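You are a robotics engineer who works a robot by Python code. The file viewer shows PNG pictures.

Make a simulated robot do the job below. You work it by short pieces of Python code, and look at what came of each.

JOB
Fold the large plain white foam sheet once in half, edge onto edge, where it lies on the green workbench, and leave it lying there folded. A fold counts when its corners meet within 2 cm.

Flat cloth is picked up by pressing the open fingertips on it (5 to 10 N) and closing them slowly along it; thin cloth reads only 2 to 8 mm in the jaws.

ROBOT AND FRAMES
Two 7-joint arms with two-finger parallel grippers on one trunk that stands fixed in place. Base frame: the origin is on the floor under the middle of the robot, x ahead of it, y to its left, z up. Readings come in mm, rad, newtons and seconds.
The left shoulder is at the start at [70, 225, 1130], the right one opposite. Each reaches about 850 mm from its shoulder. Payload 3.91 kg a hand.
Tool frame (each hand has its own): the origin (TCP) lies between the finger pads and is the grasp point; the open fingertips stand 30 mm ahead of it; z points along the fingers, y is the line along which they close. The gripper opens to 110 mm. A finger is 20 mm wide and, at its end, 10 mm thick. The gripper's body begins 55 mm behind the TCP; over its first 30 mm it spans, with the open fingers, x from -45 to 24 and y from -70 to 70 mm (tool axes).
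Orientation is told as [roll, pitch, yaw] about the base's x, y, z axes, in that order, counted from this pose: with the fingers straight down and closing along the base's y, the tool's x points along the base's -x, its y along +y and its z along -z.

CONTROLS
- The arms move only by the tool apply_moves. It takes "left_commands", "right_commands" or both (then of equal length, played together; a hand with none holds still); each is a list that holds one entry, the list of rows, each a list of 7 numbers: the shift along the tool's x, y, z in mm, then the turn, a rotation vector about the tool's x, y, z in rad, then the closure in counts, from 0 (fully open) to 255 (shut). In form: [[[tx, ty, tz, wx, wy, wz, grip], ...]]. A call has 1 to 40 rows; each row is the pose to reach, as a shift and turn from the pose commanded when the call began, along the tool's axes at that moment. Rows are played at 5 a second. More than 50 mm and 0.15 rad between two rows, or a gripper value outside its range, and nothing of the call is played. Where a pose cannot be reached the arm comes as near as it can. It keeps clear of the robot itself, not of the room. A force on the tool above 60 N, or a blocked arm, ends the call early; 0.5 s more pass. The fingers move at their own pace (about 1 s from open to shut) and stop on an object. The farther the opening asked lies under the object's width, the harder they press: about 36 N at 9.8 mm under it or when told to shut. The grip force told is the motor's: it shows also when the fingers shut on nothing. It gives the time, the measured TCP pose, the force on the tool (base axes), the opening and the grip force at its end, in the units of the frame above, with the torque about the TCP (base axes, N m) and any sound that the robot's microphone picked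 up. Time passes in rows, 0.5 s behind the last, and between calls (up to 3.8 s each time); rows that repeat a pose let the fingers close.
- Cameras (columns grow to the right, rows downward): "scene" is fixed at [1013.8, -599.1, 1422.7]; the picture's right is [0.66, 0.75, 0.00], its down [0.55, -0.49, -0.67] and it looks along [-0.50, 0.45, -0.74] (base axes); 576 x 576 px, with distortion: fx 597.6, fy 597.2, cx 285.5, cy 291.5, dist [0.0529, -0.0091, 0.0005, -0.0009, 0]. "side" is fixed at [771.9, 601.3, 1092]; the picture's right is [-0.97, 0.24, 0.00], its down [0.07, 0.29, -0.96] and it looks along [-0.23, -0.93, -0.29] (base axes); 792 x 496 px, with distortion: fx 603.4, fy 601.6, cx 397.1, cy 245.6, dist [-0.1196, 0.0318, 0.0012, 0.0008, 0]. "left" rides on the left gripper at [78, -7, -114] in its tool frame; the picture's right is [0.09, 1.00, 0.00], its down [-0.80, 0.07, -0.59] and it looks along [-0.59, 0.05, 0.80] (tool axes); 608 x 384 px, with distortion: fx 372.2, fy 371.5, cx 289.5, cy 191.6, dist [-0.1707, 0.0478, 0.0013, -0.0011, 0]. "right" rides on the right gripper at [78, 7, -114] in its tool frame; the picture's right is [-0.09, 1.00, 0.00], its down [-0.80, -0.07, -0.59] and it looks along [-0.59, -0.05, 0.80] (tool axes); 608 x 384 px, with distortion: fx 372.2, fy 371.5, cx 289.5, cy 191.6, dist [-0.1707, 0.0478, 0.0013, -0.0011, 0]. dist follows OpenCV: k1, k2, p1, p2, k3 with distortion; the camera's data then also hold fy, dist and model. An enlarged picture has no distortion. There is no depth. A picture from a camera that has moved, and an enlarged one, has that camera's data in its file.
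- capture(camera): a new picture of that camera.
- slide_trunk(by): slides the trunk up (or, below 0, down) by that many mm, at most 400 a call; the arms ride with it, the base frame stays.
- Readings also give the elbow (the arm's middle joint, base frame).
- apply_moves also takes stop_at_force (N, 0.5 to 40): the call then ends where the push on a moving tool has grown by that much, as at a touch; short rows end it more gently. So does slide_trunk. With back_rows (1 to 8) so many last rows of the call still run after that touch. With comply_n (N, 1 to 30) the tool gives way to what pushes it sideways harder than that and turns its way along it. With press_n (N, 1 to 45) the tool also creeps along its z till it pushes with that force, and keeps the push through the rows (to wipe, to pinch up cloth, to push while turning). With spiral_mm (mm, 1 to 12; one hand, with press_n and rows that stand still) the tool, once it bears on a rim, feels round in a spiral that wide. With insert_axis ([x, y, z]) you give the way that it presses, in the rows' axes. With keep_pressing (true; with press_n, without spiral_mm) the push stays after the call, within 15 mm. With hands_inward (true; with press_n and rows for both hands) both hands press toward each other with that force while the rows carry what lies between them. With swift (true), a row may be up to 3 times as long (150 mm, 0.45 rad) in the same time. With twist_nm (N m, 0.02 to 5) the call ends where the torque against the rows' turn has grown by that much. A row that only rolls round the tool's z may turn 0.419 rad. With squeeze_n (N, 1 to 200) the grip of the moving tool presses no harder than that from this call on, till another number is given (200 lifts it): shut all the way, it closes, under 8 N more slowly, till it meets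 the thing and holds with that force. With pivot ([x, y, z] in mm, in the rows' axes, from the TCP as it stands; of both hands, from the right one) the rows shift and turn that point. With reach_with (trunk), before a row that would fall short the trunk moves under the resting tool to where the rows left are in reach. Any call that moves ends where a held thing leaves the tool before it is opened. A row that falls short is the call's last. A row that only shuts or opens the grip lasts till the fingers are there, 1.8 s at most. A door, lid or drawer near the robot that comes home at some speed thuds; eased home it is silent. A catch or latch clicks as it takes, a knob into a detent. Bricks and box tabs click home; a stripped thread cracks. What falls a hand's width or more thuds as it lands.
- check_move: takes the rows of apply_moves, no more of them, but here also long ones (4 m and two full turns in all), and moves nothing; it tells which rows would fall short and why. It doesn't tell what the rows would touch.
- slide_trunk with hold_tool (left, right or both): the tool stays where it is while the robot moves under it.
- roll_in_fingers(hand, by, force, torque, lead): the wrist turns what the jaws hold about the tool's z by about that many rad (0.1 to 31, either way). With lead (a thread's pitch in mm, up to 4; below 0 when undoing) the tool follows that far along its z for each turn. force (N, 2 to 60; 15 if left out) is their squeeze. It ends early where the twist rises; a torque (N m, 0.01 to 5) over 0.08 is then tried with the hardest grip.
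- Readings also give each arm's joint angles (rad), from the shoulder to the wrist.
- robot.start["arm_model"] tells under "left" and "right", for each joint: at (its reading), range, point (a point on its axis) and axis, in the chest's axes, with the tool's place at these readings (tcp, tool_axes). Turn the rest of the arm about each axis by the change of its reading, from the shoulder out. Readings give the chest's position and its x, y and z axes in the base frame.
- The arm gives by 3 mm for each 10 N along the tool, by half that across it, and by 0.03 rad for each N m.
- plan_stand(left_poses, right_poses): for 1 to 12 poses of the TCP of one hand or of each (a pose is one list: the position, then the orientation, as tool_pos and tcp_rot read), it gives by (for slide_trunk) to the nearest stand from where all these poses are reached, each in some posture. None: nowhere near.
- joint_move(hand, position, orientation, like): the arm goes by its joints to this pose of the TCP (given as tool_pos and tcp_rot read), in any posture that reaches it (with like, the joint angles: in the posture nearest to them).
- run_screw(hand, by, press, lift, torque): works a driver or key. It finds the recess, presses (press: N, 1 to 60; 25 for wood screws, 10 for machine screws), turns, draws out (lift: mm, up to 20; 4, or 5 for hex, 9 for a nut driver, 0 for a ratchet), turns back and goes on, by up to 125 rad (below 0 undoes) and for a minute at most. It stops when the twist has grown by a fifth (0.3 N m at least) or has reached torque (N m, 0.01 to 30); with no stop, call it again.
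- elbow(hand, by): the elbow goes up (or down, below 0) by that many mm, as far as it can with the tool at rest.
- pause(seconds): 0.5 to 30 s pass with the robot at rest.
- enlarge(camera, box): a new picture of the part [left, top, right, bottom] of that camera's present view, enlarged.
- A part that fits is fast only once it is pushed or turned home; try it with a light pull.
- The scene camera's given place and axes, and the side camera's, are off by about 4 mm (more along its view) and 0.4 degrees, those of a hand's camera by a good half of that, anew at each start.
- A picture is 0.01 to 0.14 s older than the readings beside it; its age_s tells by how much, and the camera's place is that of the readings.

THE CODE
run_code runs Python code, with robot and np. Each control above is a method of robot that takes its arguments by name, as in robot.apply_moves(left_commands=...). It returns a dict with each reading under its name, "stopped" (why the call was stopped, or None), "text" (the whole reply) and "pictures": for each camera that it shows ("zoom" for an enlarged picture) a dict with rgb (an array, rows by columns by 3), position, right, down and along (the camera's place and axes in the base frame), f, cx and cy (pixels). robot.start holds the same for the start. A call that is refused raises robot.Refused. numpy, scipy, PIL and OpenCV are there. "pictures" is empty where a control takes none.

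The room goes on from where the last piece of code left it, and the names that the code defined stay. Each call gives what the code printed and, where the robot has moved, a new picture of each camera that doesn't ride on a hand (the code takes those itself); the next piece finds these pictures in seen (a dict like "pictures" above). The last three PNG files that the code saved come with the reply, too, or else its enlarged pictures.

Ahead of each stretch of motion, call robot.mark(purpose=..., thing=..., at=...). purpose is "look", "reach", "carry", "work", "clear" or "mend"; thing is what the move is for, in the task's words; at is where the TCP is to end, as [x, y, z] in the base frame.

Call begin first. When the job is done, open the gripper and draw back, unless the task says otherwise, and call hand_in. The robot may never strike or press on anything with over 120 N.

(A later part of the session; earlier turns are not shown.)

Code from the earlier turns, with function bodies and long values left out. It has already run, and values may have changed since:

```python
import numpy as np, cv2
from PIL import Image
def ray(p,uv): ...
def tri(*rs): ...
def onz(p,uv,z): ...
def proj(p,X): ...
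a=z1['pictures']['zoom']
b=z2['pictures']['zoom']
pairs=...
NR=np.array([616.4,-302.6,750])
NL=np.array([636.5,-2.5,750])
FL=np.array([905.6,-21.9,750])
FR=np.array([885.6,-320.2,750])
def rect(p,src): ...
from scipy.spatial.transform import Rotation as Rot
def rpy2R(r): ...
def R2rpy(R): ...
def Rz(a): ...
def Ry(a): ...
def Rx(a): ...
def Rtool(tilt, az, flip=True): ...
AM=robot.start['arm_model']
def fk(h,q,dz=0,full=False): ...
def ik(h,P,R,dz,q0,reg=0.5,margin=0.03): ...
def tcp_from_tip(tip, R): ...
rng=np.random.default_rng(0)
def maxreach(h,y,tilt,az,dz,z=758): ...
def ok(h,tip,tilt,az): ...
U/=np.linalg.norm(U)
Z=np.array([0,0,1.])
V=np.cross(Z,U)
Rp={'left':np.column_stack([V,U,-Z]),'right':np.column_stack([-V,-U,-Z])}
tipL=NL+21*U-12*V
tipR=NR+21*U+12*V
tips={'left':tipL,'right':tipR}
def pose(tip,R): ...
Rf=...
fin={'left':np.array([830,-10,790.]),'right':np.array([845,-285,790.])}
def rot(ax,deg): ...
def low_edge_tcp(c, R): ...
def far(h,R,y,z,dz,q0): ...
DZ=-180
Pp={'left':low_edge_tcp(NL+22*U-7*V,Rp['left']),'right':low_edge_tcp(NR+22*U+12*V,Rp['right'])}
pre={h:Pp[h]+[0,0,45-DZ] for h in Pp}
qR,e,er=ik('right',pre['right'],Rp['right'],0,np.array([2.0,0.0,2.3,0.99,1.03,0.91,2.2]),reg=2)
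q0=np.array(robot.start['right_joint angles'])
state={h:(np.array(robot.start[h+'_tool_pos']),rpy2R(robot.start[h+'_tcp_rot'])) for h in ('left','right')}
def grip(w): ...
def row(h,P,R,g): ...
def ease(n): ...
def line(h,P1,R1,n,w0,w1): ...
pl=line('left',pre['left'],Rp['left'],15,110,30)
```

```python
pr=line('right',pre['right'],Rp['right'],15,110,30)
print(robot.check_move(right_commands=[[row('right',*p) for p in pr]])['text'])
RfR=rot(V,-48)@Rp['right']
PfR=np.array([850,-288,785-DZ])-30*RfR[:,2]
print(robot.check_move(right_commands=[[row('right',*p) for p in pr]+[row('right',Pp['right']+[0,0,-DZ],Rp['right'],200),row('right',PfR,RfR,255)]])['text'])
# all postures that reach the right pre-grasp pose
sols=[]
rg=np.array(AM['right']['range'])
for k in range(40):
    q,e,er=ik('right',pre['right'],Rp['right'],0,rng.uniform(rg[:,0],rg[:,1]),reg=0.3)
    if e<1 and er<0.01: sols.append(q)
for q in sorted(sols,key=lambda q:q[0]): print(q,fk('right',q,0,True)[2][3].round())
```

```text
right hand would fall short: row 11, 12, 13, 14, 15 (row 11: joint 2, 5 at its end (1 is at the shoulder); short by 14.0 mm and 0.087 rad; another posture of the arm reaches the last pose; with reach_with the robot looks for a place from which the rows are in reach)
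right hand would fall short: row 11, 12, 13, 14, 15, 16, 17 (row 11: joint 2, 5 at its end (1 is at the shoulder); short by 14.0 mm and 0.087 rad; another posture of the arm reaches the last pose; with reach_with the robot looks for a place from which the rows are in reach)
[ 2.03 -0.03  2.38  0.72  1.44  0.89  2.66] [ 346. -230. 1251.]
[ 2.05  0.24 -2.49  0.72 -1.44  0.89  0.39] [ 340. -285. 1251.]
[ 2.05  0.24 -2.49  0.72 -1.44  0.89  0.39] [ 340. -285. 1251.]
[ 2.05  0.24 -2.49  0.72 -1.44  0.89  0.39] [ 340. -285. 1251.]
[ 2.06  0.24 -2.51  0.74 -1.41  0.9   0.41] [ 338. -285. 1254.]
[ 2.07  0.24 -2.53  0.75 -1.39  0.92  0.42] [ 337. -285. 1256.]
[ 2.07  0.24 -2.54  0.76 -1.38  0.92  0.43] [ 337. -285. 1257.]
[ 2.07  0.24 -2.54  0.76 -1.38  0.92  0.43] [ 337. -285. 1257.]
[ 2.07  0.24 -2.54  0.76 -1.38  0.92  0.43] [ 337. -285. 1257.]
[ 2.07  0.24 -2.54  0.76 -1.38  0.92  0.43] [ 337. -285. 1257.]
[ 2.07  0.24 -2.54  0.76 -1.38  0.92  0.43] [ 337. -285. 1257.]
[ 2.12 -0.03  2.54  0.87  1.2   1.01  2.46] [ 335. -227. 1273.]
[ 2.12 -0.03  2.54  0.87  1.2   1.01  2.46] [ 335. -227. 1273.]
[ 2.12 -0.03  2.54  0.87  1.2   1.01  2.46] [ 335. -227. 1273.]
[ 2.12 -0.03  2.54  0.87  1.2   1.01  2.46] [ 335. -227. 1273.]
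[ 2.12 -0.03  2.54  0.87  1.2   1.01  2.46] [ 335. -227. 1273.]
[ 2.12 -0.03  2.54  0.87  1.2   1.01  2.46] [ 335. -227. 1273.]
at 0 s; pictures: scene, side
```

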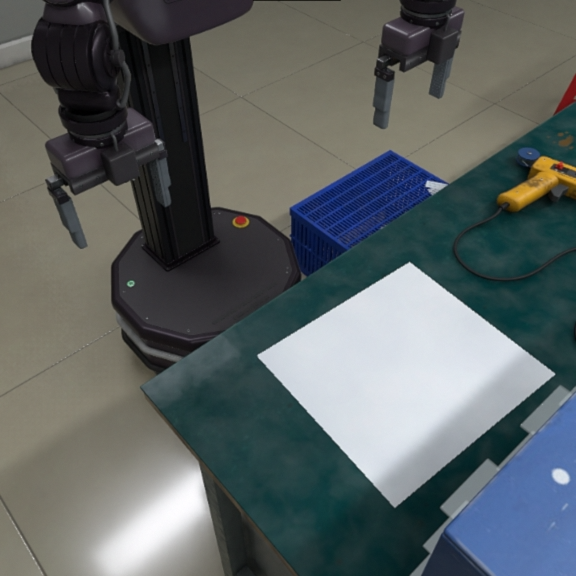

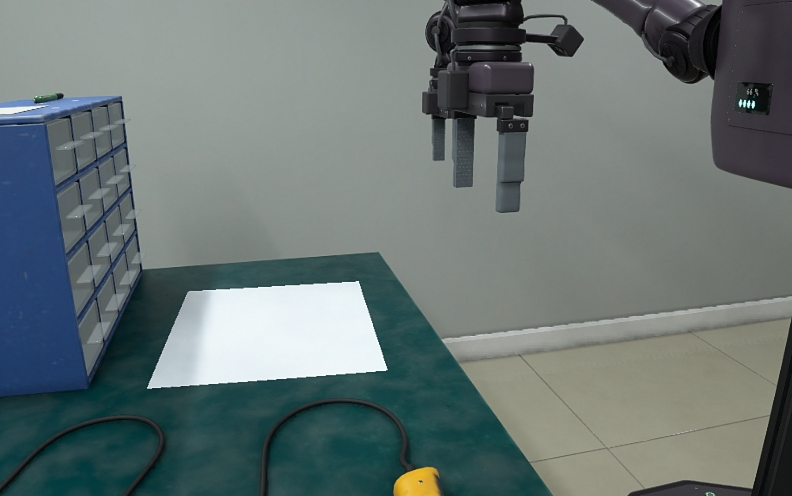

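```python
for DZ in (-150,-180):
    pre={h:Pp[h]+[0,0,45-DZ] for h in Pp}
    qR,e,er=ik('right',pre['right'],Rp['right'],0,np.array([2.0,0.24,-2.45,0.75,-1.35,0.9,0.4]),reg=2)
    print(DZ,qR,e,er)
    print(' pinch',ik('right',Pp['right'],Rp['right'],DZ,qR))
    for ph in (45,52): print(' far',ph,far('right',rot(V,-ph)@Rp['right'],-285,785,DZ,qR))
    for ph in (52,58): print(' farL',ph,far('left',rot(V,-ph)@Rp['left'],-15,785,DZ,np.array([1.88,-0.09,-2.44,0.81,-0.44,0.03,1.07])))
for s in np.linspace(0,1,11):
    P,R,pts=fk('right',q0+(qR-q0)*s,0,True);print(round(s,1),P.round(),R[:,2],pts[3].round())
```

```text
-150 [ 2.02  0.29 -2.44  0.8  -1.36  0.81  0.47] 0.00775108292141698 2.682029624882403e-05
 pinch (array([ 1.96,  0.34, -2.39,  0.86, -1.28,  0.71,  0.54]), np.float64(0.000418336859684886), np.float64(1.650224376567738e-06))
 far 45 (876, array([ 1.62,  0.09, -2.54,  0.19, -0.49,  0.5 ,  0.87]))
 far 52 (894, array([ 1.6 ,  0.11, -2.43,  0.21, -0.43,  0.34,  0.81]))
 farL 52 (864, array([ 1.61, -0.15, -2.44,  0.31, -0.19,  0.4 ,  1.02]))
 farL 58 (876, array([ 1.57, -0.15, -2.45,  0.28, -0.11,  0.31,  1.  ]))
-180 [ 2.06  0.24 -2.51  0.73 -1.42  0.9   0.4 ] 0.0022077878753569468 9.302386169786746e-06
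 pinch (array([ 2.  ,  0.31, -2.42,  0.83, -1.33,  0.77,  0.5 ]), np.float64(0.0007142168508405437), np.float64(2.675383409081172e-06))
 far 45 (876, array([ 1.66,  0.07, -2.54,  0.16, -0.54,  0.55,  0.84]))
 far 52 (894, array([ 1.66,  0.13, -2.41,  0.25, -0.47,  0.34,  0.79]))
 farL 52 (870, array([ 1.58, -0.21, -2.54,  0.13, -0.16,  0.54,  1.1 ]))
 farL 58 (882, array([ 1.55, -0.2 , -2.54,  0.13, -0.09,  0.43,  1.08]))
0.0 [ 440. -368.  954.] [ 0. -0. -1.] [ 171. -467. 1277.]
0.1 [ 420. -442.  945.] [ 0.04  0.15 -0.99] [ 119. -499. 1244.]
0.2 [ 399. -473.  905.] [ 0.08  0.34 -0.94] [  90. -519. 1192.]
0.3 [ 394. -458.  852.] [ 0.09  0.53 -0.84] [  89. -525. 1133.]
0.4 [ 406. -409.  804.] [ 0.06  0.68 -0.73] [ 116. -519. 1082.]
0.5 [ 429. -344.  775.] [-0.04  0.76 -0.64] [ 165. -500. 1050.]
0.6 [ 456. -284.  766.] [-0.16  0.77 -0.62] [ 224. -470. 1045.]
0.7 [ 488. -246.  776.] [-0.26  0.68 -0.68] [ 282. -431. 1068.]
0.8 [ 531. -239.  809.] [-0.29  0.52 -0.8 ] [ 325. -386. 1117.]
0.9 [ 586. -259.  880.] [-0.21  0.28 -0.94] [ 345. -337. 1182.]
1.0 [ 639. -292. 1005.] [ 0.  0. -1.] [ 339. -285. 1253.]
at 0 s; pictures: none, as the robot has not moved
```

```python
DZ=-160
pre={h:Pp[h]+[0,0,45-DZ] for h in Pp}
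qR,e,er=ik('right',pre['right'],Rp['right'],0,np.array([2.02,0.29,-2.44,0.8,-1.36,0.81,0.47]),reg=2)
robot.mark(purpose='reach',thing='near right corner of the foam sheet',at=[float(x) for x in Pp['right']])
try:
    r=robot.joint_move(hand='right',position=[float(x) for x in pre['right']],orientation=[float(x) for x in R2rpy(Rp['right'])],like=[float(x) for x in qR])
    print(r['text'])
except robot.Refused as e: print('refused',e)
```

```text
t: 6.4
left_tool_pos: [547.6, 50.9, 990.0]
left_tcp_rot: [0.001, 0.001, 0.0]
left_ft_force: [0.5, 0.4, -0.6]
left_torque: [0.03, -0.02, -0.01]
left_gripper_width: 110.0
left_grip_force: 0.1
left_joint angles: [2.058, 0.176, -1.934, 1.278, -1.461, 0.532, 2.613]
left_elbow: [336.1, 260.2, 1260.8]
right_tool_pos: [638.5, -293.7, 985.5]
right_tcp_rot: [0.002, -0.004, 1.502]
right_ft_force: [0.2, -0.6, -0.7]
right_torque: [0.02, 0.01, 0.02]
right_gripper_width: 109.7
right_grip_force: 0.1
right_joint angles: [2.033, 0.311, -2.374, 0.794, -1.433, 0.759, 0.424]
right_elbow: [335.8, -304.9, 1249.3]
trunk travel left (down, up): [-625.0, 315.0]
chest position: [6.2, -0.0, 1131.6]
chest axes: [[1.0, 0.0, -0.0051], [0.0, 1.0, 0.0009], [0.0051, -0.0009, 1.0]]
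at 6 s; pictures: scene, side
```

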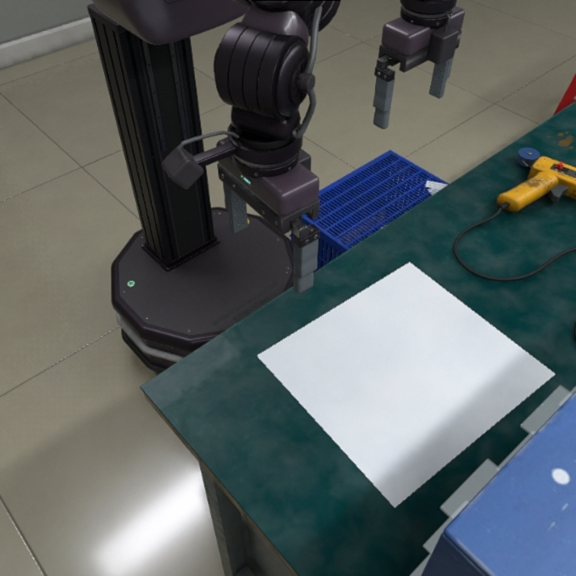

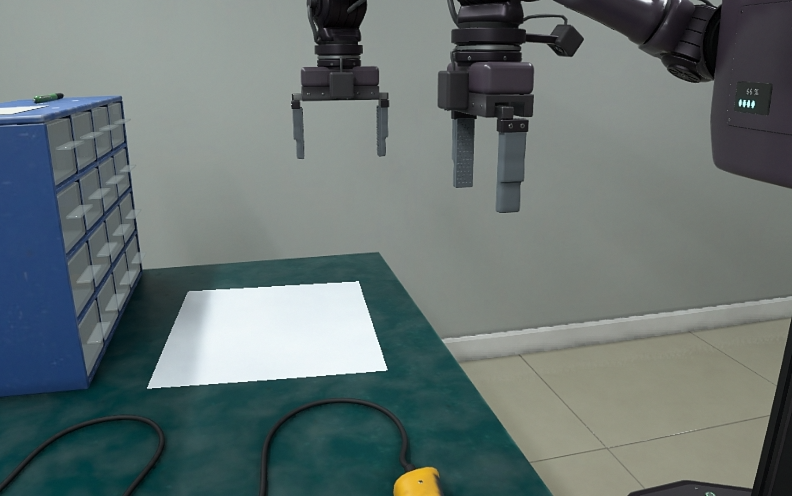

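```python
def sync(r):
    for h in ('left','right'):
        state[h]=(np.array(r[h+'_tool_pos']),rpy2R(r[h+'_tcp_rot']))
def brief(r):
    print('t',r['t'],'stopped',r['stopped'])
    for h in ('left','right'):
        print(h,r[h+'_tool_pos'],r[h+'_tcp_rot'],'F',r[h+'_ft_force'],'w',r[h+'_gripper_width'],r[h+'_grip_force'],'q',r[h+'_joint angles'])
def play(pl=None,pr=None,**kw):
    args={}
    if pl: args['left_commands']=[[row('left',*p) for p in pl]]
    if pr: args['right_commands']=[[row('right',*p) for p in pr]]
    r=robot.apply_moves(**args,**kw)
    if pl: state['left']=(np.array(pl[-1][0]),pl[-1][1])
    if pr: state['right']=(np.array(pr[-1][0]),pr[-1][1])
    brief(r);return r
def snap(*cams):
    out={}
    for c in cams:
        p=robot.capture(camera=c)['pictures'][c];out[c]=p
        Image.fromarray(p['rgb']).save(c+'.png')
    return out
sync(r)
robot.mark(purpose='reach',thing='near corners of the foam sheet',at=[float(x) for x in Pp['left']])
W0=32
pl=line('left',pre['left'],Rp['left'],15,110,W0)
pr=[(state['right'][0],state['right'][1],p[2]) for p in pl]
r=play(pl,pr)
if r['stopped'] is None:
    r=robot.slide_trunk(by=DZ);print(r['text']);sync(r)
hp=snap('left','right')
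```

```text
t 10.5 stopped None
left [658.4, -9.7, 987.6] [0.0, -0.344, -1.637] F [-0.2, 0.0, 0.7] w 32.2 0.1 q [2.021, -0.073, -2.419, 0.789, -0.688, 1.117, 1.236]
right [638.3, -293.2, 985.3] [0.002, -0.003, 1.506] F [0.8, 0.3, 0.3] w 31.9 0.0 q [2.051, 0.311, -2.407, 0.822, -1.403, 0.784, 0.449]
t: 12.9
left_tool_pos: [657.9, -9.0, 828.6]
left_tcp_rot: [0.0, -0.344, -1.637]
left_ft_force: [-0.2, 0.6, -1.0]
left_torque: [-0.01, 0.0, 0.04]
left_gripper_width: 32.2
left_grip_force: 0.1
left_joint angles: [2.032, -0.07, -2.445, 0.812, -0.621, 1.122, 1.29]
left_elbow: [343.1, 191.0, 1089.9]
right_tool_pos: [638.2, -292.6, 825.3]
right_tcp_rot: [0.0, -0.003, 1.506]
right_ft_force: [0.1, -0.4, -0.4]
right_torque: [0.01, 0.01, -0.01]
right_gripper_width: 31.9
right_grip_force: 0.0
right_joint angles: [2.047, 0.309, -2.403, 0.817, -1.405, 0.782, 0.447]
right_elbow: [336.3, -303.2, 1091.6]
trunk travel left (down, up): [-465.0, 475.0]
chest position: [4.9, -0.7, 970.7]
chest axes: [[1.0, 0.0, -0.0053], [0.0, 1.0, 0.001], [0.0053, -0.001, 1.0]]
at 13 s; pictures: scene, side, left.png, right.png
```

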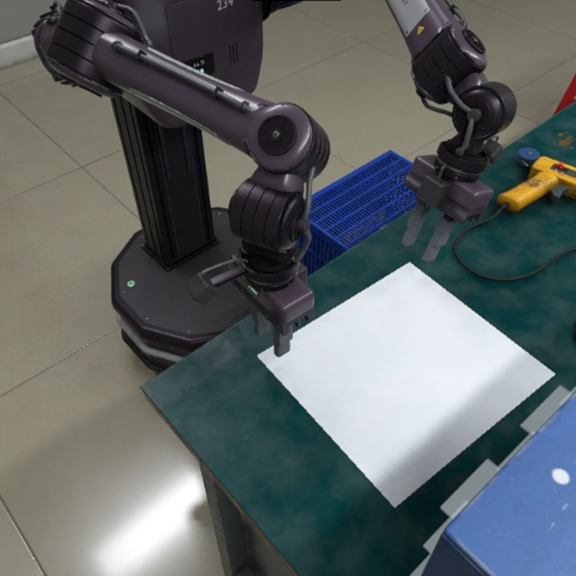

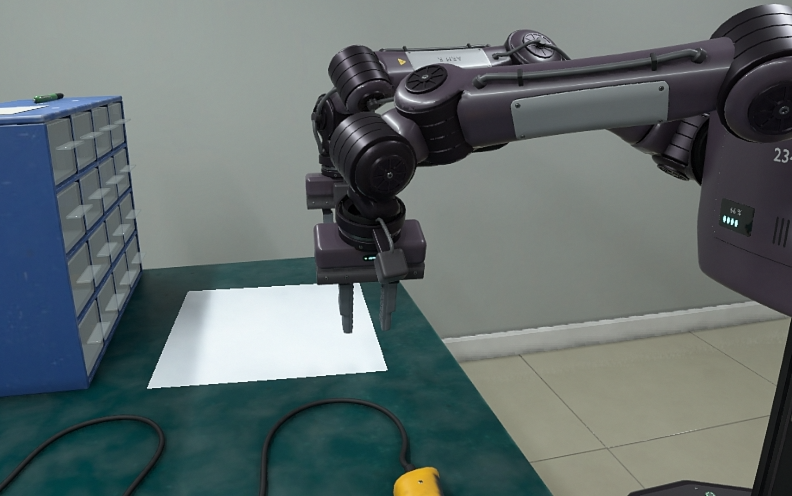

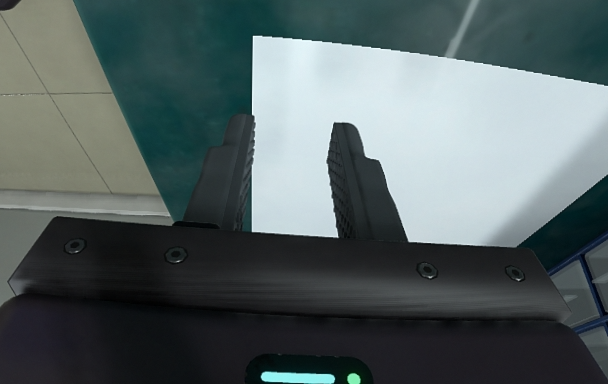

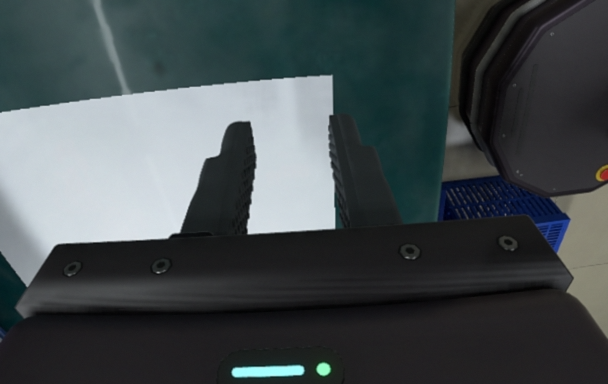

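```python
for z in (748,750,752):
    print(z,'NL',onz(hp['left'],(252.7,35.3),z),'NR',onz(hp['right'],(332.6,74.5),z))
print(tri(ray(hp['left'],(252.7,35.3)),ray(a,pairs['near-left'][0]),ray(b,pairs['near-left'][1])))
print(tri(ray(hp['right'],(332.6,74.5)),ray(a,pairs['near-right'][0]),ray(b,pairs['near-right'][1])))
# check the hand cameras against their own fingertips
for h in ('left','right'):
    P,R=state[h]
    print(h,[proj(hp[h],P+R@np.array([10,s*16,30])).round(1) for s in (-1,1)])
print(onz(hp['left'],(251.5,225),750),onz(hp['left'],(607,85),750),onz(hp['right'],(335,228),750),onz(hp['right'],(0,112),750))
```

```text
748 NL [634.94  -2.31 748.  ] NR [ 613.45 -300.09  748.  ]
750 NL [635.2   -1.01 750.  ] NR [ 613.58 -300.81  750.  ]
752 NL [635.46   0.28 752.  ] NR [ 613.71 -301.52  752.  ]
(array([635.98,  -1.71, 750.32]), [np.float64(1.0930319010566873), np.float64(1.7120741862646378), np.float64(1.5194543621927097)])
(array([ 615.38, -301.71,  749.68]), [np.float64(2.040494532021903), np.float64(2.816413871069048), np.float64(1.2867042607291383)])
left [array([259.4, 114.2]), array([334.7, 120.4])]
right [array([248.7, 117.3]), array([324.1, 111.2])]
[ 622.19 -193.02  750.  ] [836.15 -14.66 750.  ] [ 621.34 -192.75  750.  ] [ 810.51 -314.61  750.  ]
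at 13 s; pictures: none, as the robot has not moved
```

```python
NL=np.array([636.6,-1.5,750]);NR=np.array([615.6,-301.4,750])
Pp={'left':low_edge_tcp(NL+22*U-6.5*V,Rp['left']),'right':low_edge_tcp(NR+22*U+12*V,Rp['right'])}
robot.mark(purpose='reach',thing='near corners of the foam sheet',at=[float(x) for x in Pp['left']])
r=play(line('left',Pp['left']+[0,0,4],Rp['left'],5,W0,W0),line('right',Pp['right']+[0,0,4],Rp['right'],5,W0,W0))
if r['stopped'] is None:
    ws=[W0]*4+[28,24,20,16]
    r=play([(*state['left'],grip(w)) for w in ws],[(*state['right'],grip(w)) for w in ws],press_n=7)
    print(r['text'])
zl=robot.enlarge(camera='left',box=[190,50,410,190])['pictures']['zoom'];Image.fromarray(zl['rgb']).save('zl.png')
zr=robot.enlarge(camera='right',box=[180,50,400,190])['pictures']['zoom'];Image.fromarray(zr['rgb']).save('zr.png')
```

```text
t 15.1 stopped None
left [656.8, -10.3, 784.0] [-0.002, -0.357, -1.637] F [-0.2, 0.2, 0.1] w 32.2 0.0 q [1.957, -0.051, -2.423, 0.829, -0.606, 1.037, 1.276]
right [637.6, -290.6, 783.3] [-0.003, 0.001, 1.497] F [-0.2, 0.7, 0.1] w 31.9 0.2 q [1.986, 0.363, -2.339, 0.887, -1.337, 0.674, 0.529]
t 23.8 stopped None
left [655.9, -11.0, 781.5] [0.006, -0.357, -1.641] F [-0.4, 1.4, 7.2] w 14.3 1.9 q [1.95, -0.056, -2.421, 0.822, -0.611, 1.03, 1.269]
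right [639.4, -291.5, 780.9] [-0.004, -0.002, 1.499] F [-0.9, 1.7, 7.9] w 15.7 0.2 q [1.972, 0.36, -2.335, 0.871, -1.335, 0.675, 0.52]
t: 23.8
left_tool_pos: [655.9, -11.0, 781.5]
left_tcp_rot: [0.006, -0.357, -1.641]
left_ft_force: [-0.4, 1.4, 7.2]
left_mean force: [-0.35, 0.74, 7.04]
left_torque: [-0.04, 0.03, 0.02]
left_gripper_width: 14.3
left_grip_force: 1.9
left_joint angles: [1.95, -0.056, -2.421, 0.822, -0.611, 1.03, 1.269]
left_elbow: [353.2, 196.4, 1067.3]
right_tool_pos: [639.4, -291.5, 780.9]
right_tcp_rot: [-0.004, -0.002, 1.499]
right_ft_force: [-0.9, 1.7, 7.9]
right_mean force: [-0.81, -0.27, 6.81]
right_torque: [0.04, 0.03, -0.01]
right_gripper_width: 15.7
right_grip_force: 0.2
right_joint angles: [1.972, 0.36, -2.335, 0.871, -1.335, 0.675, 0.52]
right_elbow: [337.5, -315.7, 1069.4]
left joints allow a turn about the tool's z of: [4.363, -2.269]
right joints allow a turn about the tool's z of: [2.443, -3.665]
trunk travel left (down, up): [-465.0, 475.0]
chest position: [4.7, -0.8, 971.3]
chest axes: [[1.0, 0.0001, -0.0037], [-0.0001, 1.0, 0.0006], [0.0037, -0.0006, 1.0]]
at 24 s; pictures: scene, side, zl.png, zr.png
```

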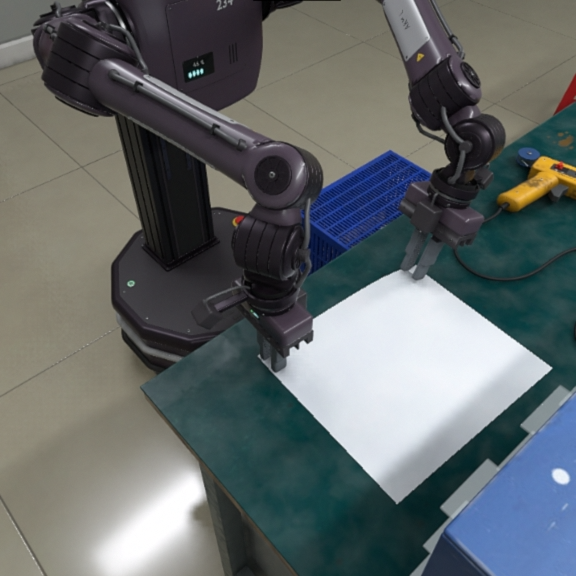

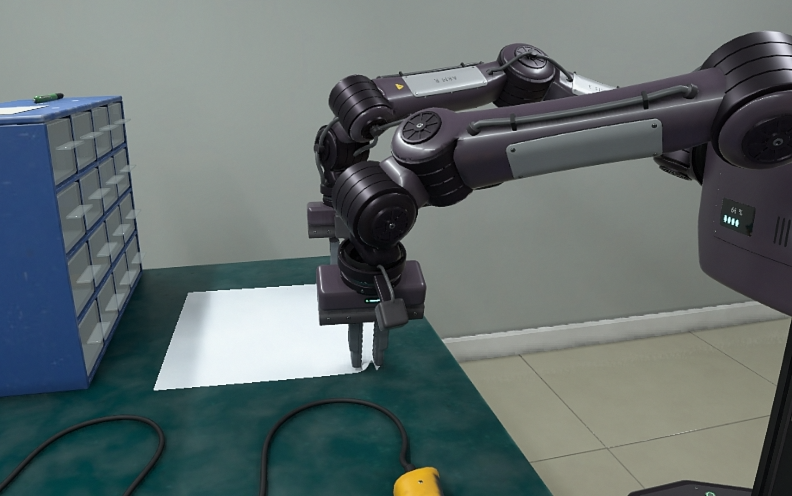

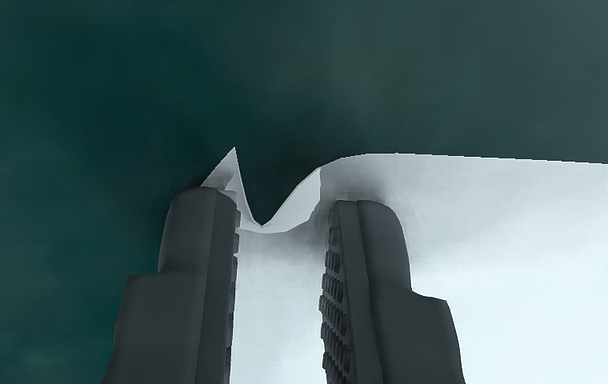

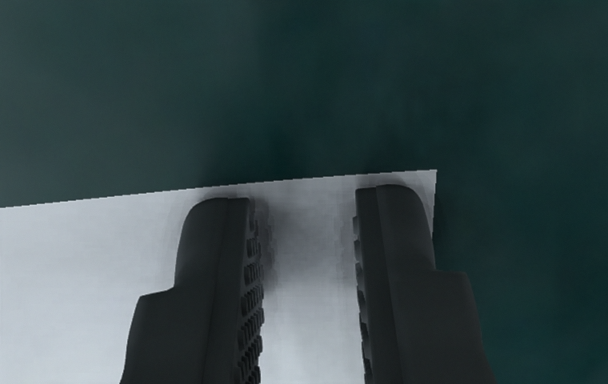

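```python
def zoom(cam,box,name):
    p=robot.enlarge(camera=cam,box=box)['pictures']['zoom'];Image.fromarray(p['rgb']).save(name+'.png');return p
z1=zoom('scene',[240,240,480,420],'z1')
z2=zoom('side',[300,320,410,390],'z2')
hp=snap('right')
```

```text
at 24 s; pictures: z1.png, z2.png, right.png
```

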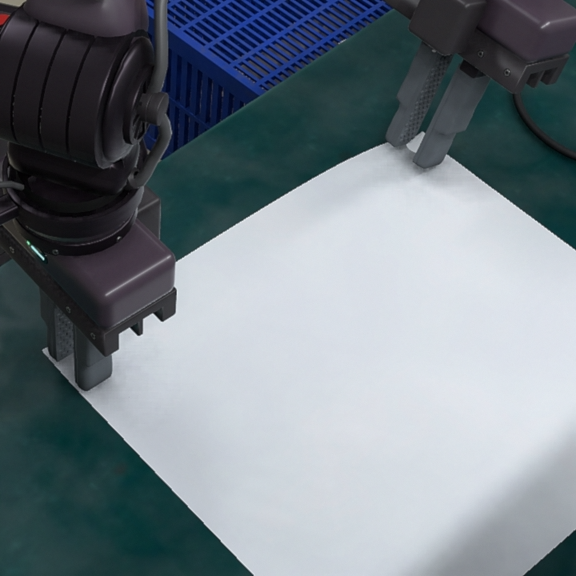

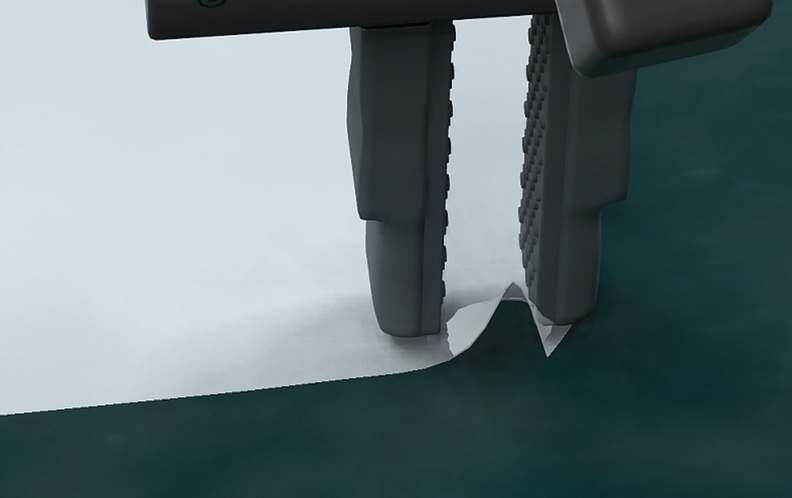

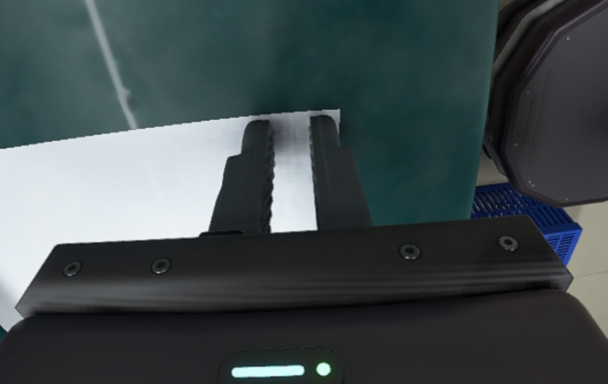

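```python
robot.mark(purpose='work',thing='pinch up the near corners of the foam sheet',at=[float(x) for x in Pp['left']])
ws=[10,5,0]
r=play([(*state['left'],grip(w)) for w in ws],[(*state['right'],grip(w)) for w in ws],press_n=7)
zl=zoom('left',[190,50,410,190],'zl');zr=zoom('right',[180,50,400,190],'zr')
z2=zoom('side',[300,320,410,390],'z2')
```

```text
t 26.2 stopped None
left [656.2, -11.3, 781.6] [0.006, -0.352, -1.643] F [1.0, 0.1, 8.1] w 7.5 31.7 q [1.948, -0.061, -2.426, 0.813, -0.611, 1.038, 1.267]
right [639.6, -291.6, 780.9] [-0.001, -0.002, 1.497] F [-1.3, 0.6, 7.6] w 0.0 28.1 q [1.97, 0.356, -2.337, 0.866, -1.339, 0.677, 0.517]
at 26 s; pictures: scene, side, zl.png, zr.png, z2.png
```

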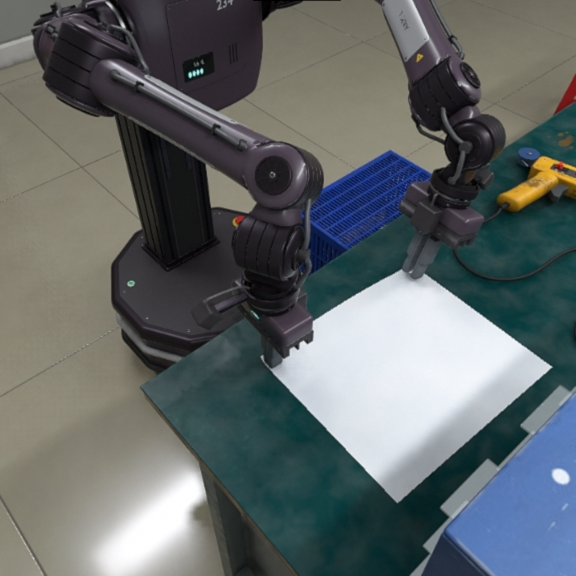

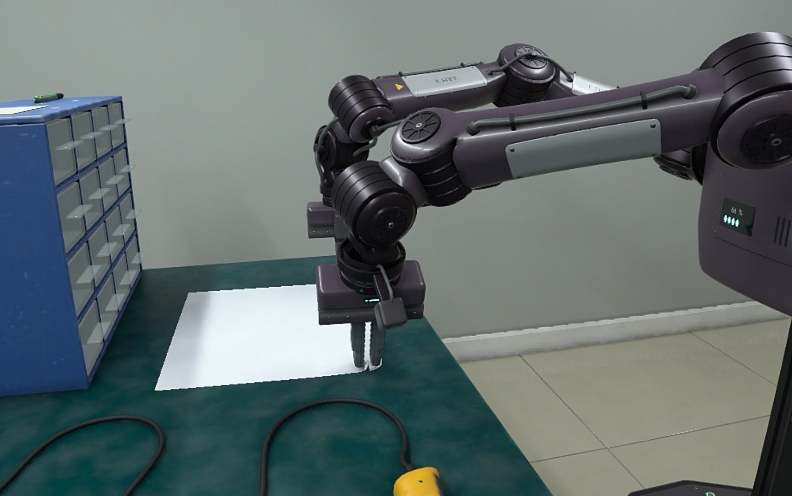

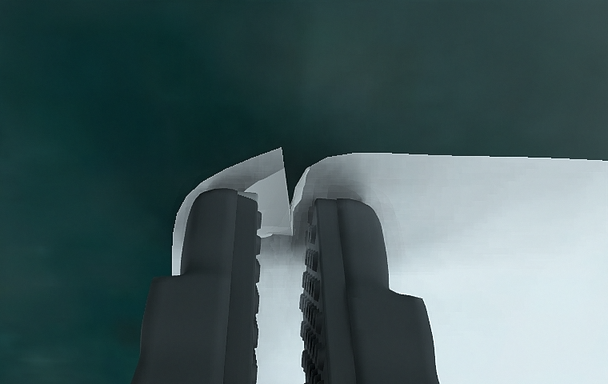

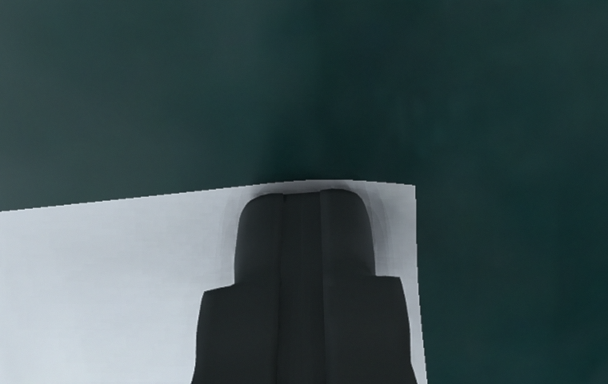

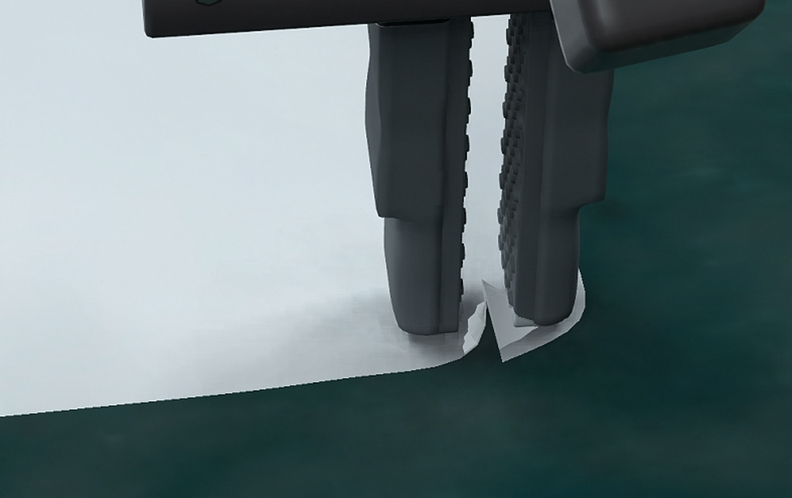

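```python
sync(r)
for uv in ((416,185),(426,383),(330,179),(200,190),(0,211)):
    print(uv,onz(zr,uv,750.5))
hp=snap('right')
print([onz(hp['right'],uv,750.5) for uv in ((0,150),(338,228))])
P,R=state['right'];print(proj(zr,P+R@np.array([10,0,30])))
Rr=rot(U,20)@np.column_stack([-V,-U,-Z]);print(Rr[:,2])
Pr=low_edge_tcp(NR+24*U+6.5*V,Rr);print(Pr)
print(robot.check_move(right_commands=[[row('right',P+[0,0,10],R,255),row('right',Pr+[0,0,3],Rr,170)]])['text'])
```

```text
(416, 185) [ 619.85 -298.68  750.5 ]
(426, 383) [ 621.61 -259.06  750.5 ]
(330, 179) [ 633.34 -301.89  750.5 ]
(200, 190) [ 654.31 -303.32  750.5 ]
(0, 211) [ 687.44 -304.86  750.5 ]
[array([ 781.75, -309.64,  750.5 ]), array([ 623.  , -233.94,  750.5 ])]
[296.15 187.27]
[ 0.02  0.34 -0.94]
[ 639.93 -297.42  781.61]
every row is in reach
at 26 s; pictures: scene, side, right.png
```

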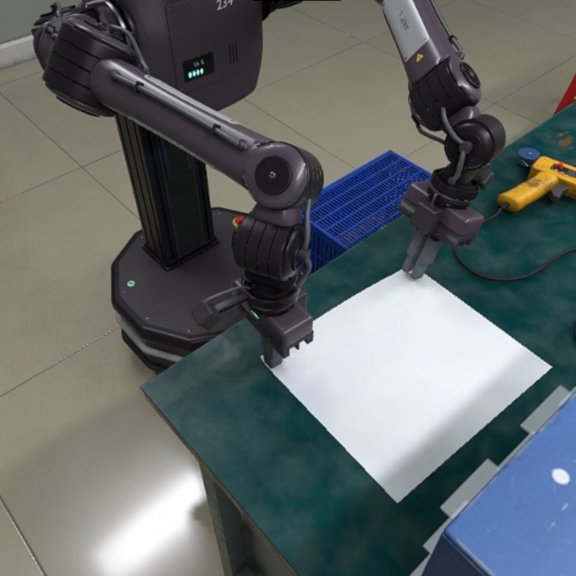

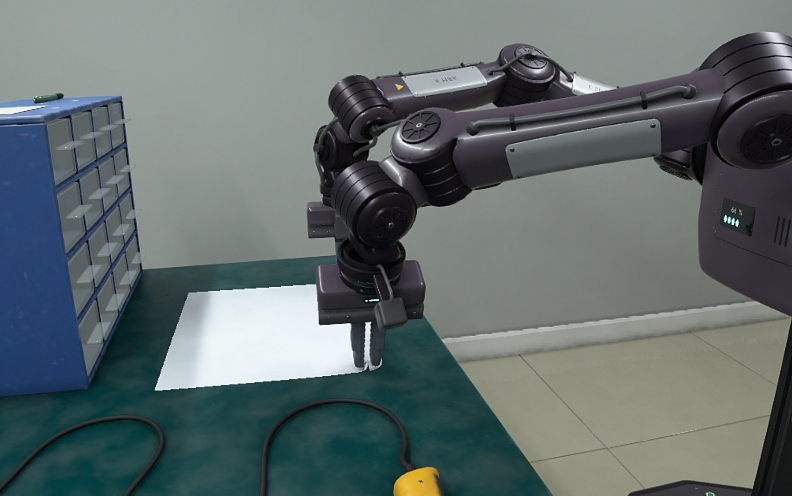

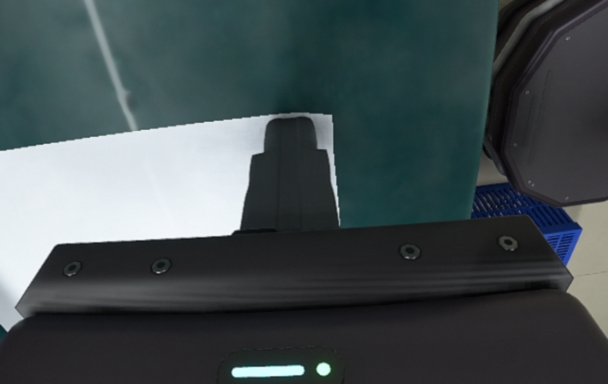

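```python
W1=36
Pr=low_edge_tcp(np.array([619.5,-300.5,750])+(5+W1/2)*U+6.5*V,Rr)
robot.mark(purpose='mend',thing='near right corner of the foam sheet',at=[float(x) for x in Pr])
P,R=state['right']
rv=Rot.from_matrix(Rr@R.T).as_rotvec()
pr=[]
for s,dz,w in ((0.05,7,0),(0.3,12,18),(0.6,12,W1),(0.85,10,W1),(1,7,W1)):
    pr.append((P+(Pr-P)*s+[0,0,dz],Rot.from_rotvec(rv*s).as_matrix()@R,grip(w)))
r=play(None,pr)
zr=zoom('right',[180,50,400,190],'zr')
```

```text
t 28.2 stopped None
left [657.6, -12.1, 782.6] [0.003, -0.355, -1.641] F [0.9, 0.5, 8.9] w 7.4 30.9 q [1.95, -0.059, -2.424, 0.817, -0.613, 1.037, 1.267]
right [642.8, -295.9, 784.7] [0.005, -0.341, 1.503] F [0.4, -0.1, 0.4] w 35.9 0.0 q [1.918, 0.49, -2.239, 0.794, -1.272, 0.883, 0.414]
at 28 s; pictures: scene, side, zr.png
```

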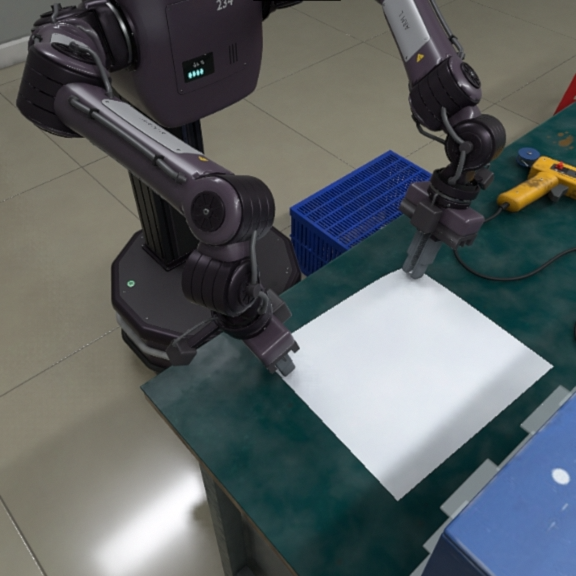

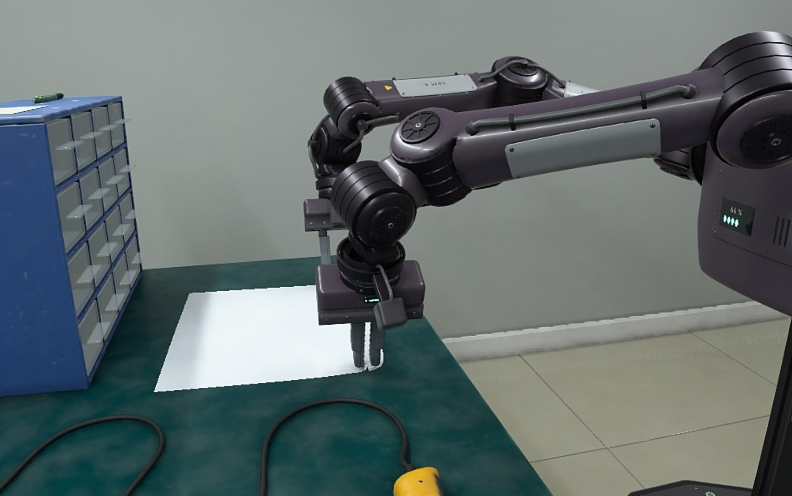

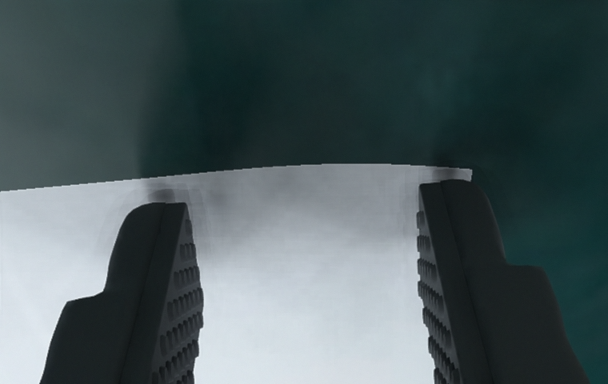

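```python
sync(r)
for uv in ((472,169),(350,164),(180,175),(0,191)):
    print(uv,onz(zr,uv,750.5))
P,R=state['right']
for s in (-1,1):
    X=P+R@np.array([10,s*18,30]);print(X,proj(zr,X))
hp=snap('right')
print([onz(hp['right'],uv,750.5) for uv in ((0,150),)])
```

```text
(472, 169) [ 613.82 -293.44  750.5 ]
(350, 164) [ 632.85 -297.98  750.5 ]
(180, 175) [ 659.62 -300.5   750.5 ]
(0, 191) [ 688.64 -302.29  750.5 ]
[ 660.65 -296.47  753.  ] [179.54 205.24]
[ 624.73 -294.09  753.17] [404.78 187.12]
[array([ 784.98, -302.24,  750.5 ])]
at 28 s; pictures: right.png
```

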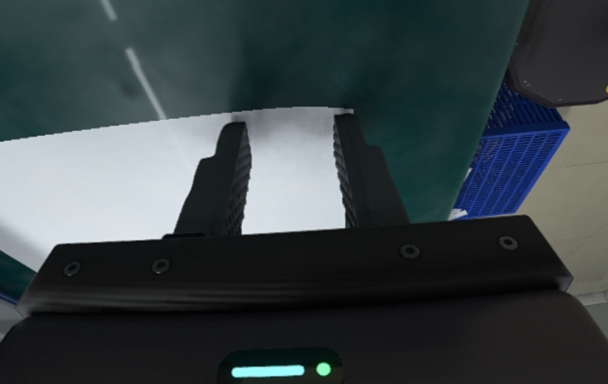

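```python
P,R=state['right'];P1=P+np.array([-2,3,-1.5])
robot.mark(purpose='work',thing='pinch up the near right corner of the foam sheet',at=[float(x) for x in P1])
ws=[W1]*3+[32,28,24,20,16,10,5,0]
r=play(None,[(P1,R,grip(w)) for w in ws],press_n=7)
zr=zoom('right',[180,50,400,190],'zr');zl=zoom('left',[190,50,410,190],'zl')
```

```text
t 37.6 stopped None
left [657.3, -12.2, 783.0] [0.007, -0.355, -1.644] F [0.3, -0.1, 7.8] w 7.1 29.3 q [1.948, -0.059, -2.423, 0.813, -0.611, 1.037, 1.265]
right [638.3, -289.7, 782.3] [0.001, -0.348, 1.51] F [-0.3, 1.4, 8.7] w 1.7 36.1 q [1.915, 0.506, -2.21, 0.822, -1.269, 0.857, 0.424]
at 38 s; pictures: scene, side, zr.png, zl.png
```

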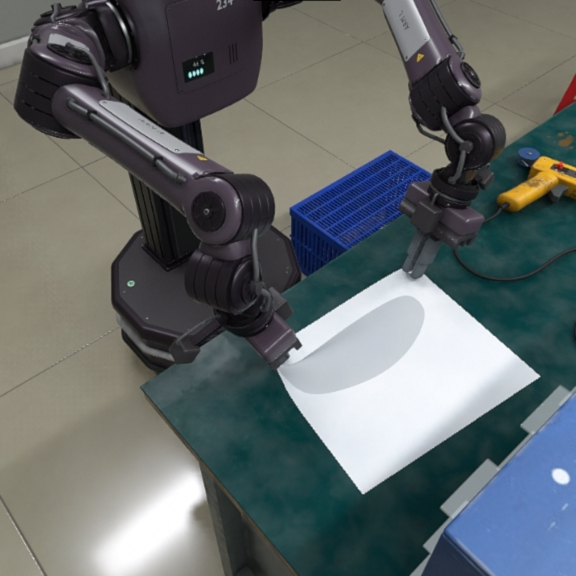

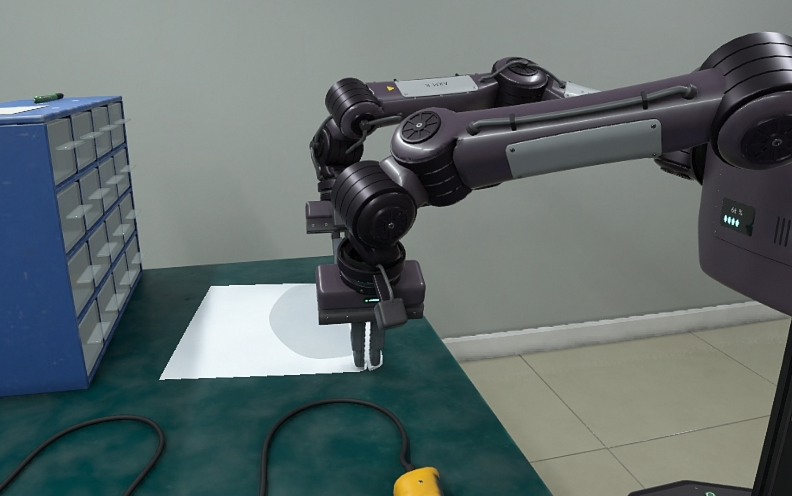

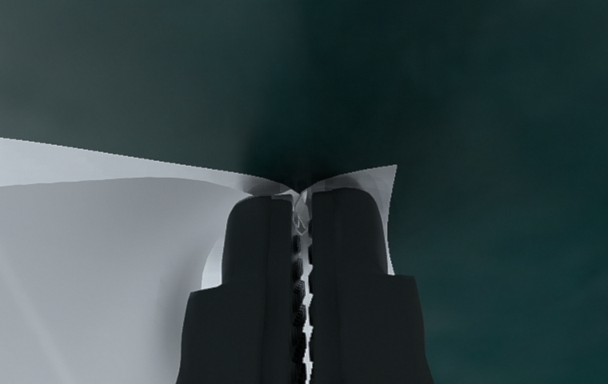

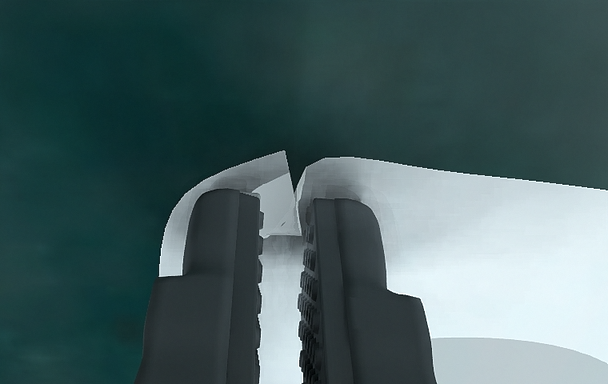

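```python
sync(r)
z1=zoom('scene',[250,230,560,520],'z1')
z2=zoom('side',[140,250,420,410],'z2')
hp={c:robot.capture(camera=c)['pictures'][c] for c in ('left','right')}
Image.fromarray(np.vstack([hp['left']['rgb'],hp['right']['rgb']])).save('hands.png')
```

```text
at 38 s; pictures: z1.png, z2.png, hands.png
```

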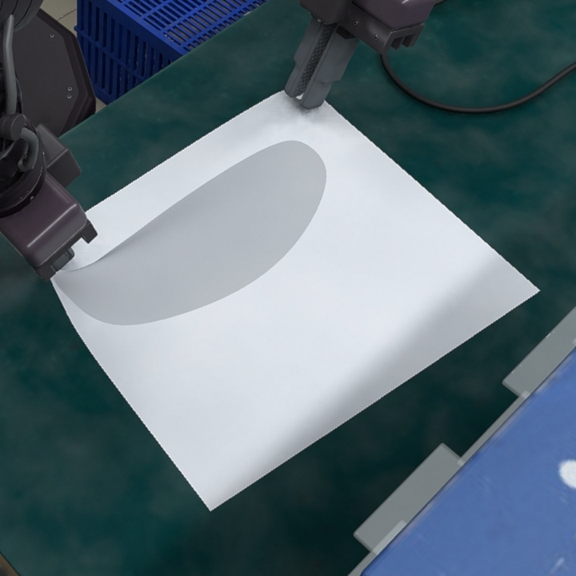

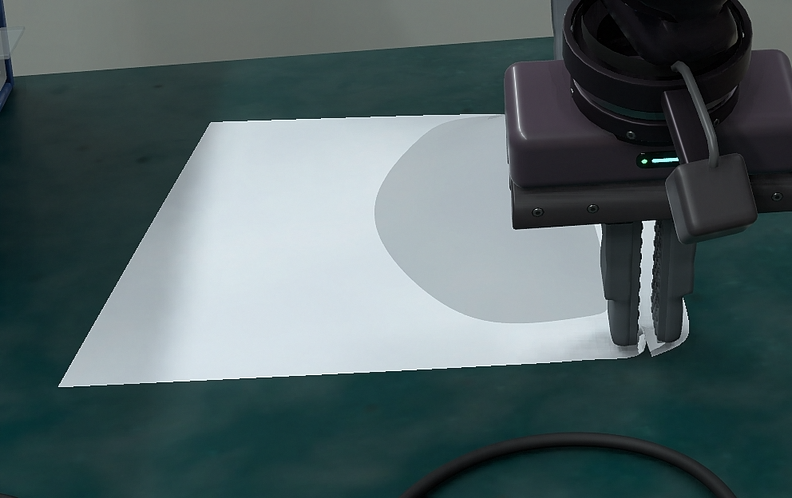

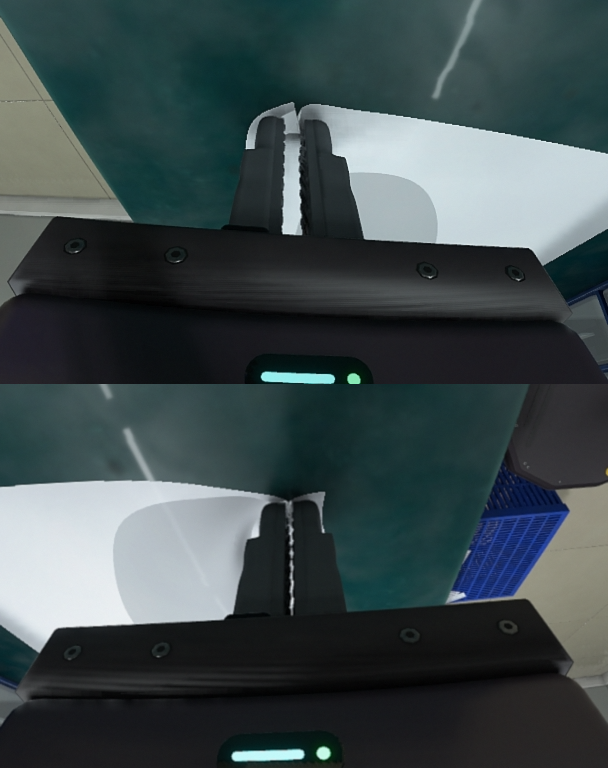

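```python
FL1,e1=tri(ray(z1,(540,291)),ray(z2,(58,387)));FR1,e2=tri(ray(z1,(210,511)),ray(z2,(211,122)))
print(FL1,e1,FR1,e2,np.linalg.norm(FL1-FR1))
for uv in ((300,141),(326,175),(250,283),(120,324),(69,315),(55,283),(180,160),(90,211),(284,91),(330,99)):
    print(uv,onz(z1,uv,750.5))
for uv in ((375,212),(520,323),(470,116)): print(uv,onz(z2,uv,750.5))
print(onz(hp['right'],(113,160),750.5),onz(hp['left'],(437,215),750.5))
for h in ('left','right'):
    P,R=state[h];print(h,P+30*R[:,2])
z3=zoom('scene',[255,290,375,410],'z3')
z4=zoom('right',[100,70,340,240],'z4')
```

```text
[894.68 -39.86 750.43] [np.float64(1.2182068066726641), np.float64(1.2182068066725686)] [ 850.47 -336.61  750.04] [np.float64(1.2219898360328898), np.float64(1.2219898360328463)] 300.0246850074107
(300, 141) [686.27 -57.59 750.5 ]
(326, 175) [723.34 -69.86 750.5 ]
(250, 283) [ 752.9 -190.8  750.5]
(120, 324) [ 715.83 -285.13  750.5 ]
(69, 315) [ 686.5  -307.03  750.5 ]
(55, 283) [ 659.37 -296.5   750.5 ]
(180, 160) [ 636.38 -144.59  750.5 ]
(90, 211) [ 627.12 -232.88  750.5 ]
(284, 91) [640.28 -24.26 750.5 ]
(330, 99) [671.94  -2.6  750.5 ]
(375, 212) [ 762.57 -185.04  750.5 ]
(520, 323) [706.   -50.16 750.5 ]
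(470, 116) [ 703.65 -310.54  750.5 ]
[ 728.22 -278.78  750.5 ] [748.19 -94.6  750.5 ]
left [656.75 -22.61 754.87]
right [ 638.89 -279.49  754.1 ]
at 38 s; pictures: z3.png, z4.png
```

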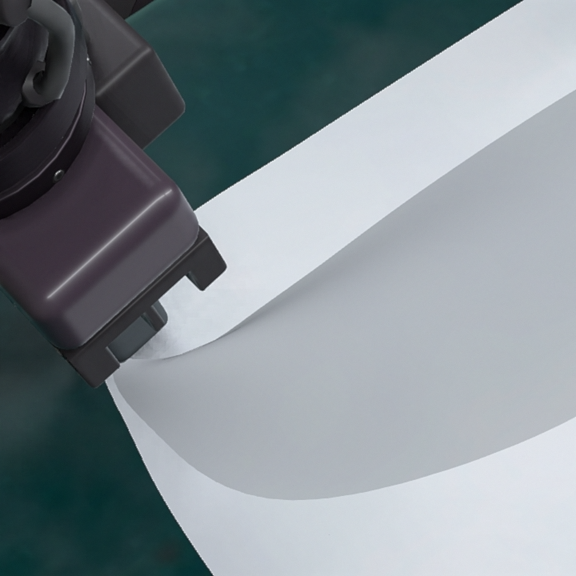

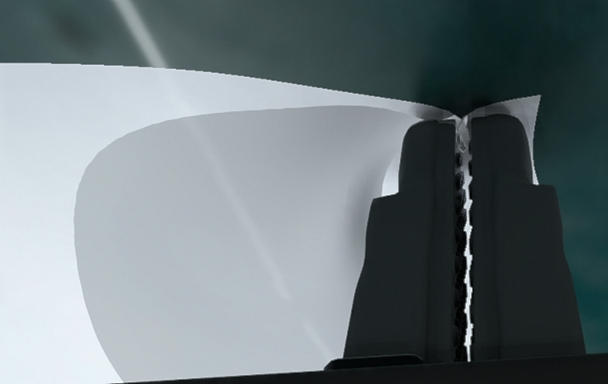

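```python
PL,RL=state['left'];PR,RR=state['right']
dL=np.array([-22,4,34.]);dR=np.array([8,-3,34.])
robot.mark(purpose='work',thing='fold the foam sheet: lift its near edge',at=[float(x) for x in PL+dL])
ss=ease(7)
pl=[(PL+np.array([dL[0]*s**1.6,dL[1]*s,dL[2]*s]),RL,255) for s in ss]
pr=[(PR+np.array([dR[0]*s**1.6,dR[1]*s,dR[2]*s]),RR,255) for s in ss]
r=play(pl,pr)
def hands():
    hp={c:robot.capture(camera=c)['pictures'][c] for c in ('left','right')}
    Image.fromarray(np.vstack([hp['left']['rgb'],hp['right']['rgb']])).save('hands.png');return hp
z1=zoom('scene',[250,230,560,520],'z1');z2=zoom('side',[140,250,420,410],'z2');hp=hands()
```

```text
t 39.5 stopped None
left [634.5, -9.5, 811.9] [0.0, -0.358, -1.645] F [0.2, -1.9, -0.6] w 1.9 9.8 q [2.059, 0.017, -2.356, 0.984, -0.667, 0.997, 1.271]
right [648.7, -293.7, 812.7] [0.002, -0.35, 1.503] F [0.5, 3.6, 0.1] w 1.7 36.5 q [1.983, 0.435, -2.351, 0.756, -1.262, 1.009, 0.422]
at 40 s; pictures: scene, side, z1.png, z2.png, hands.png
```

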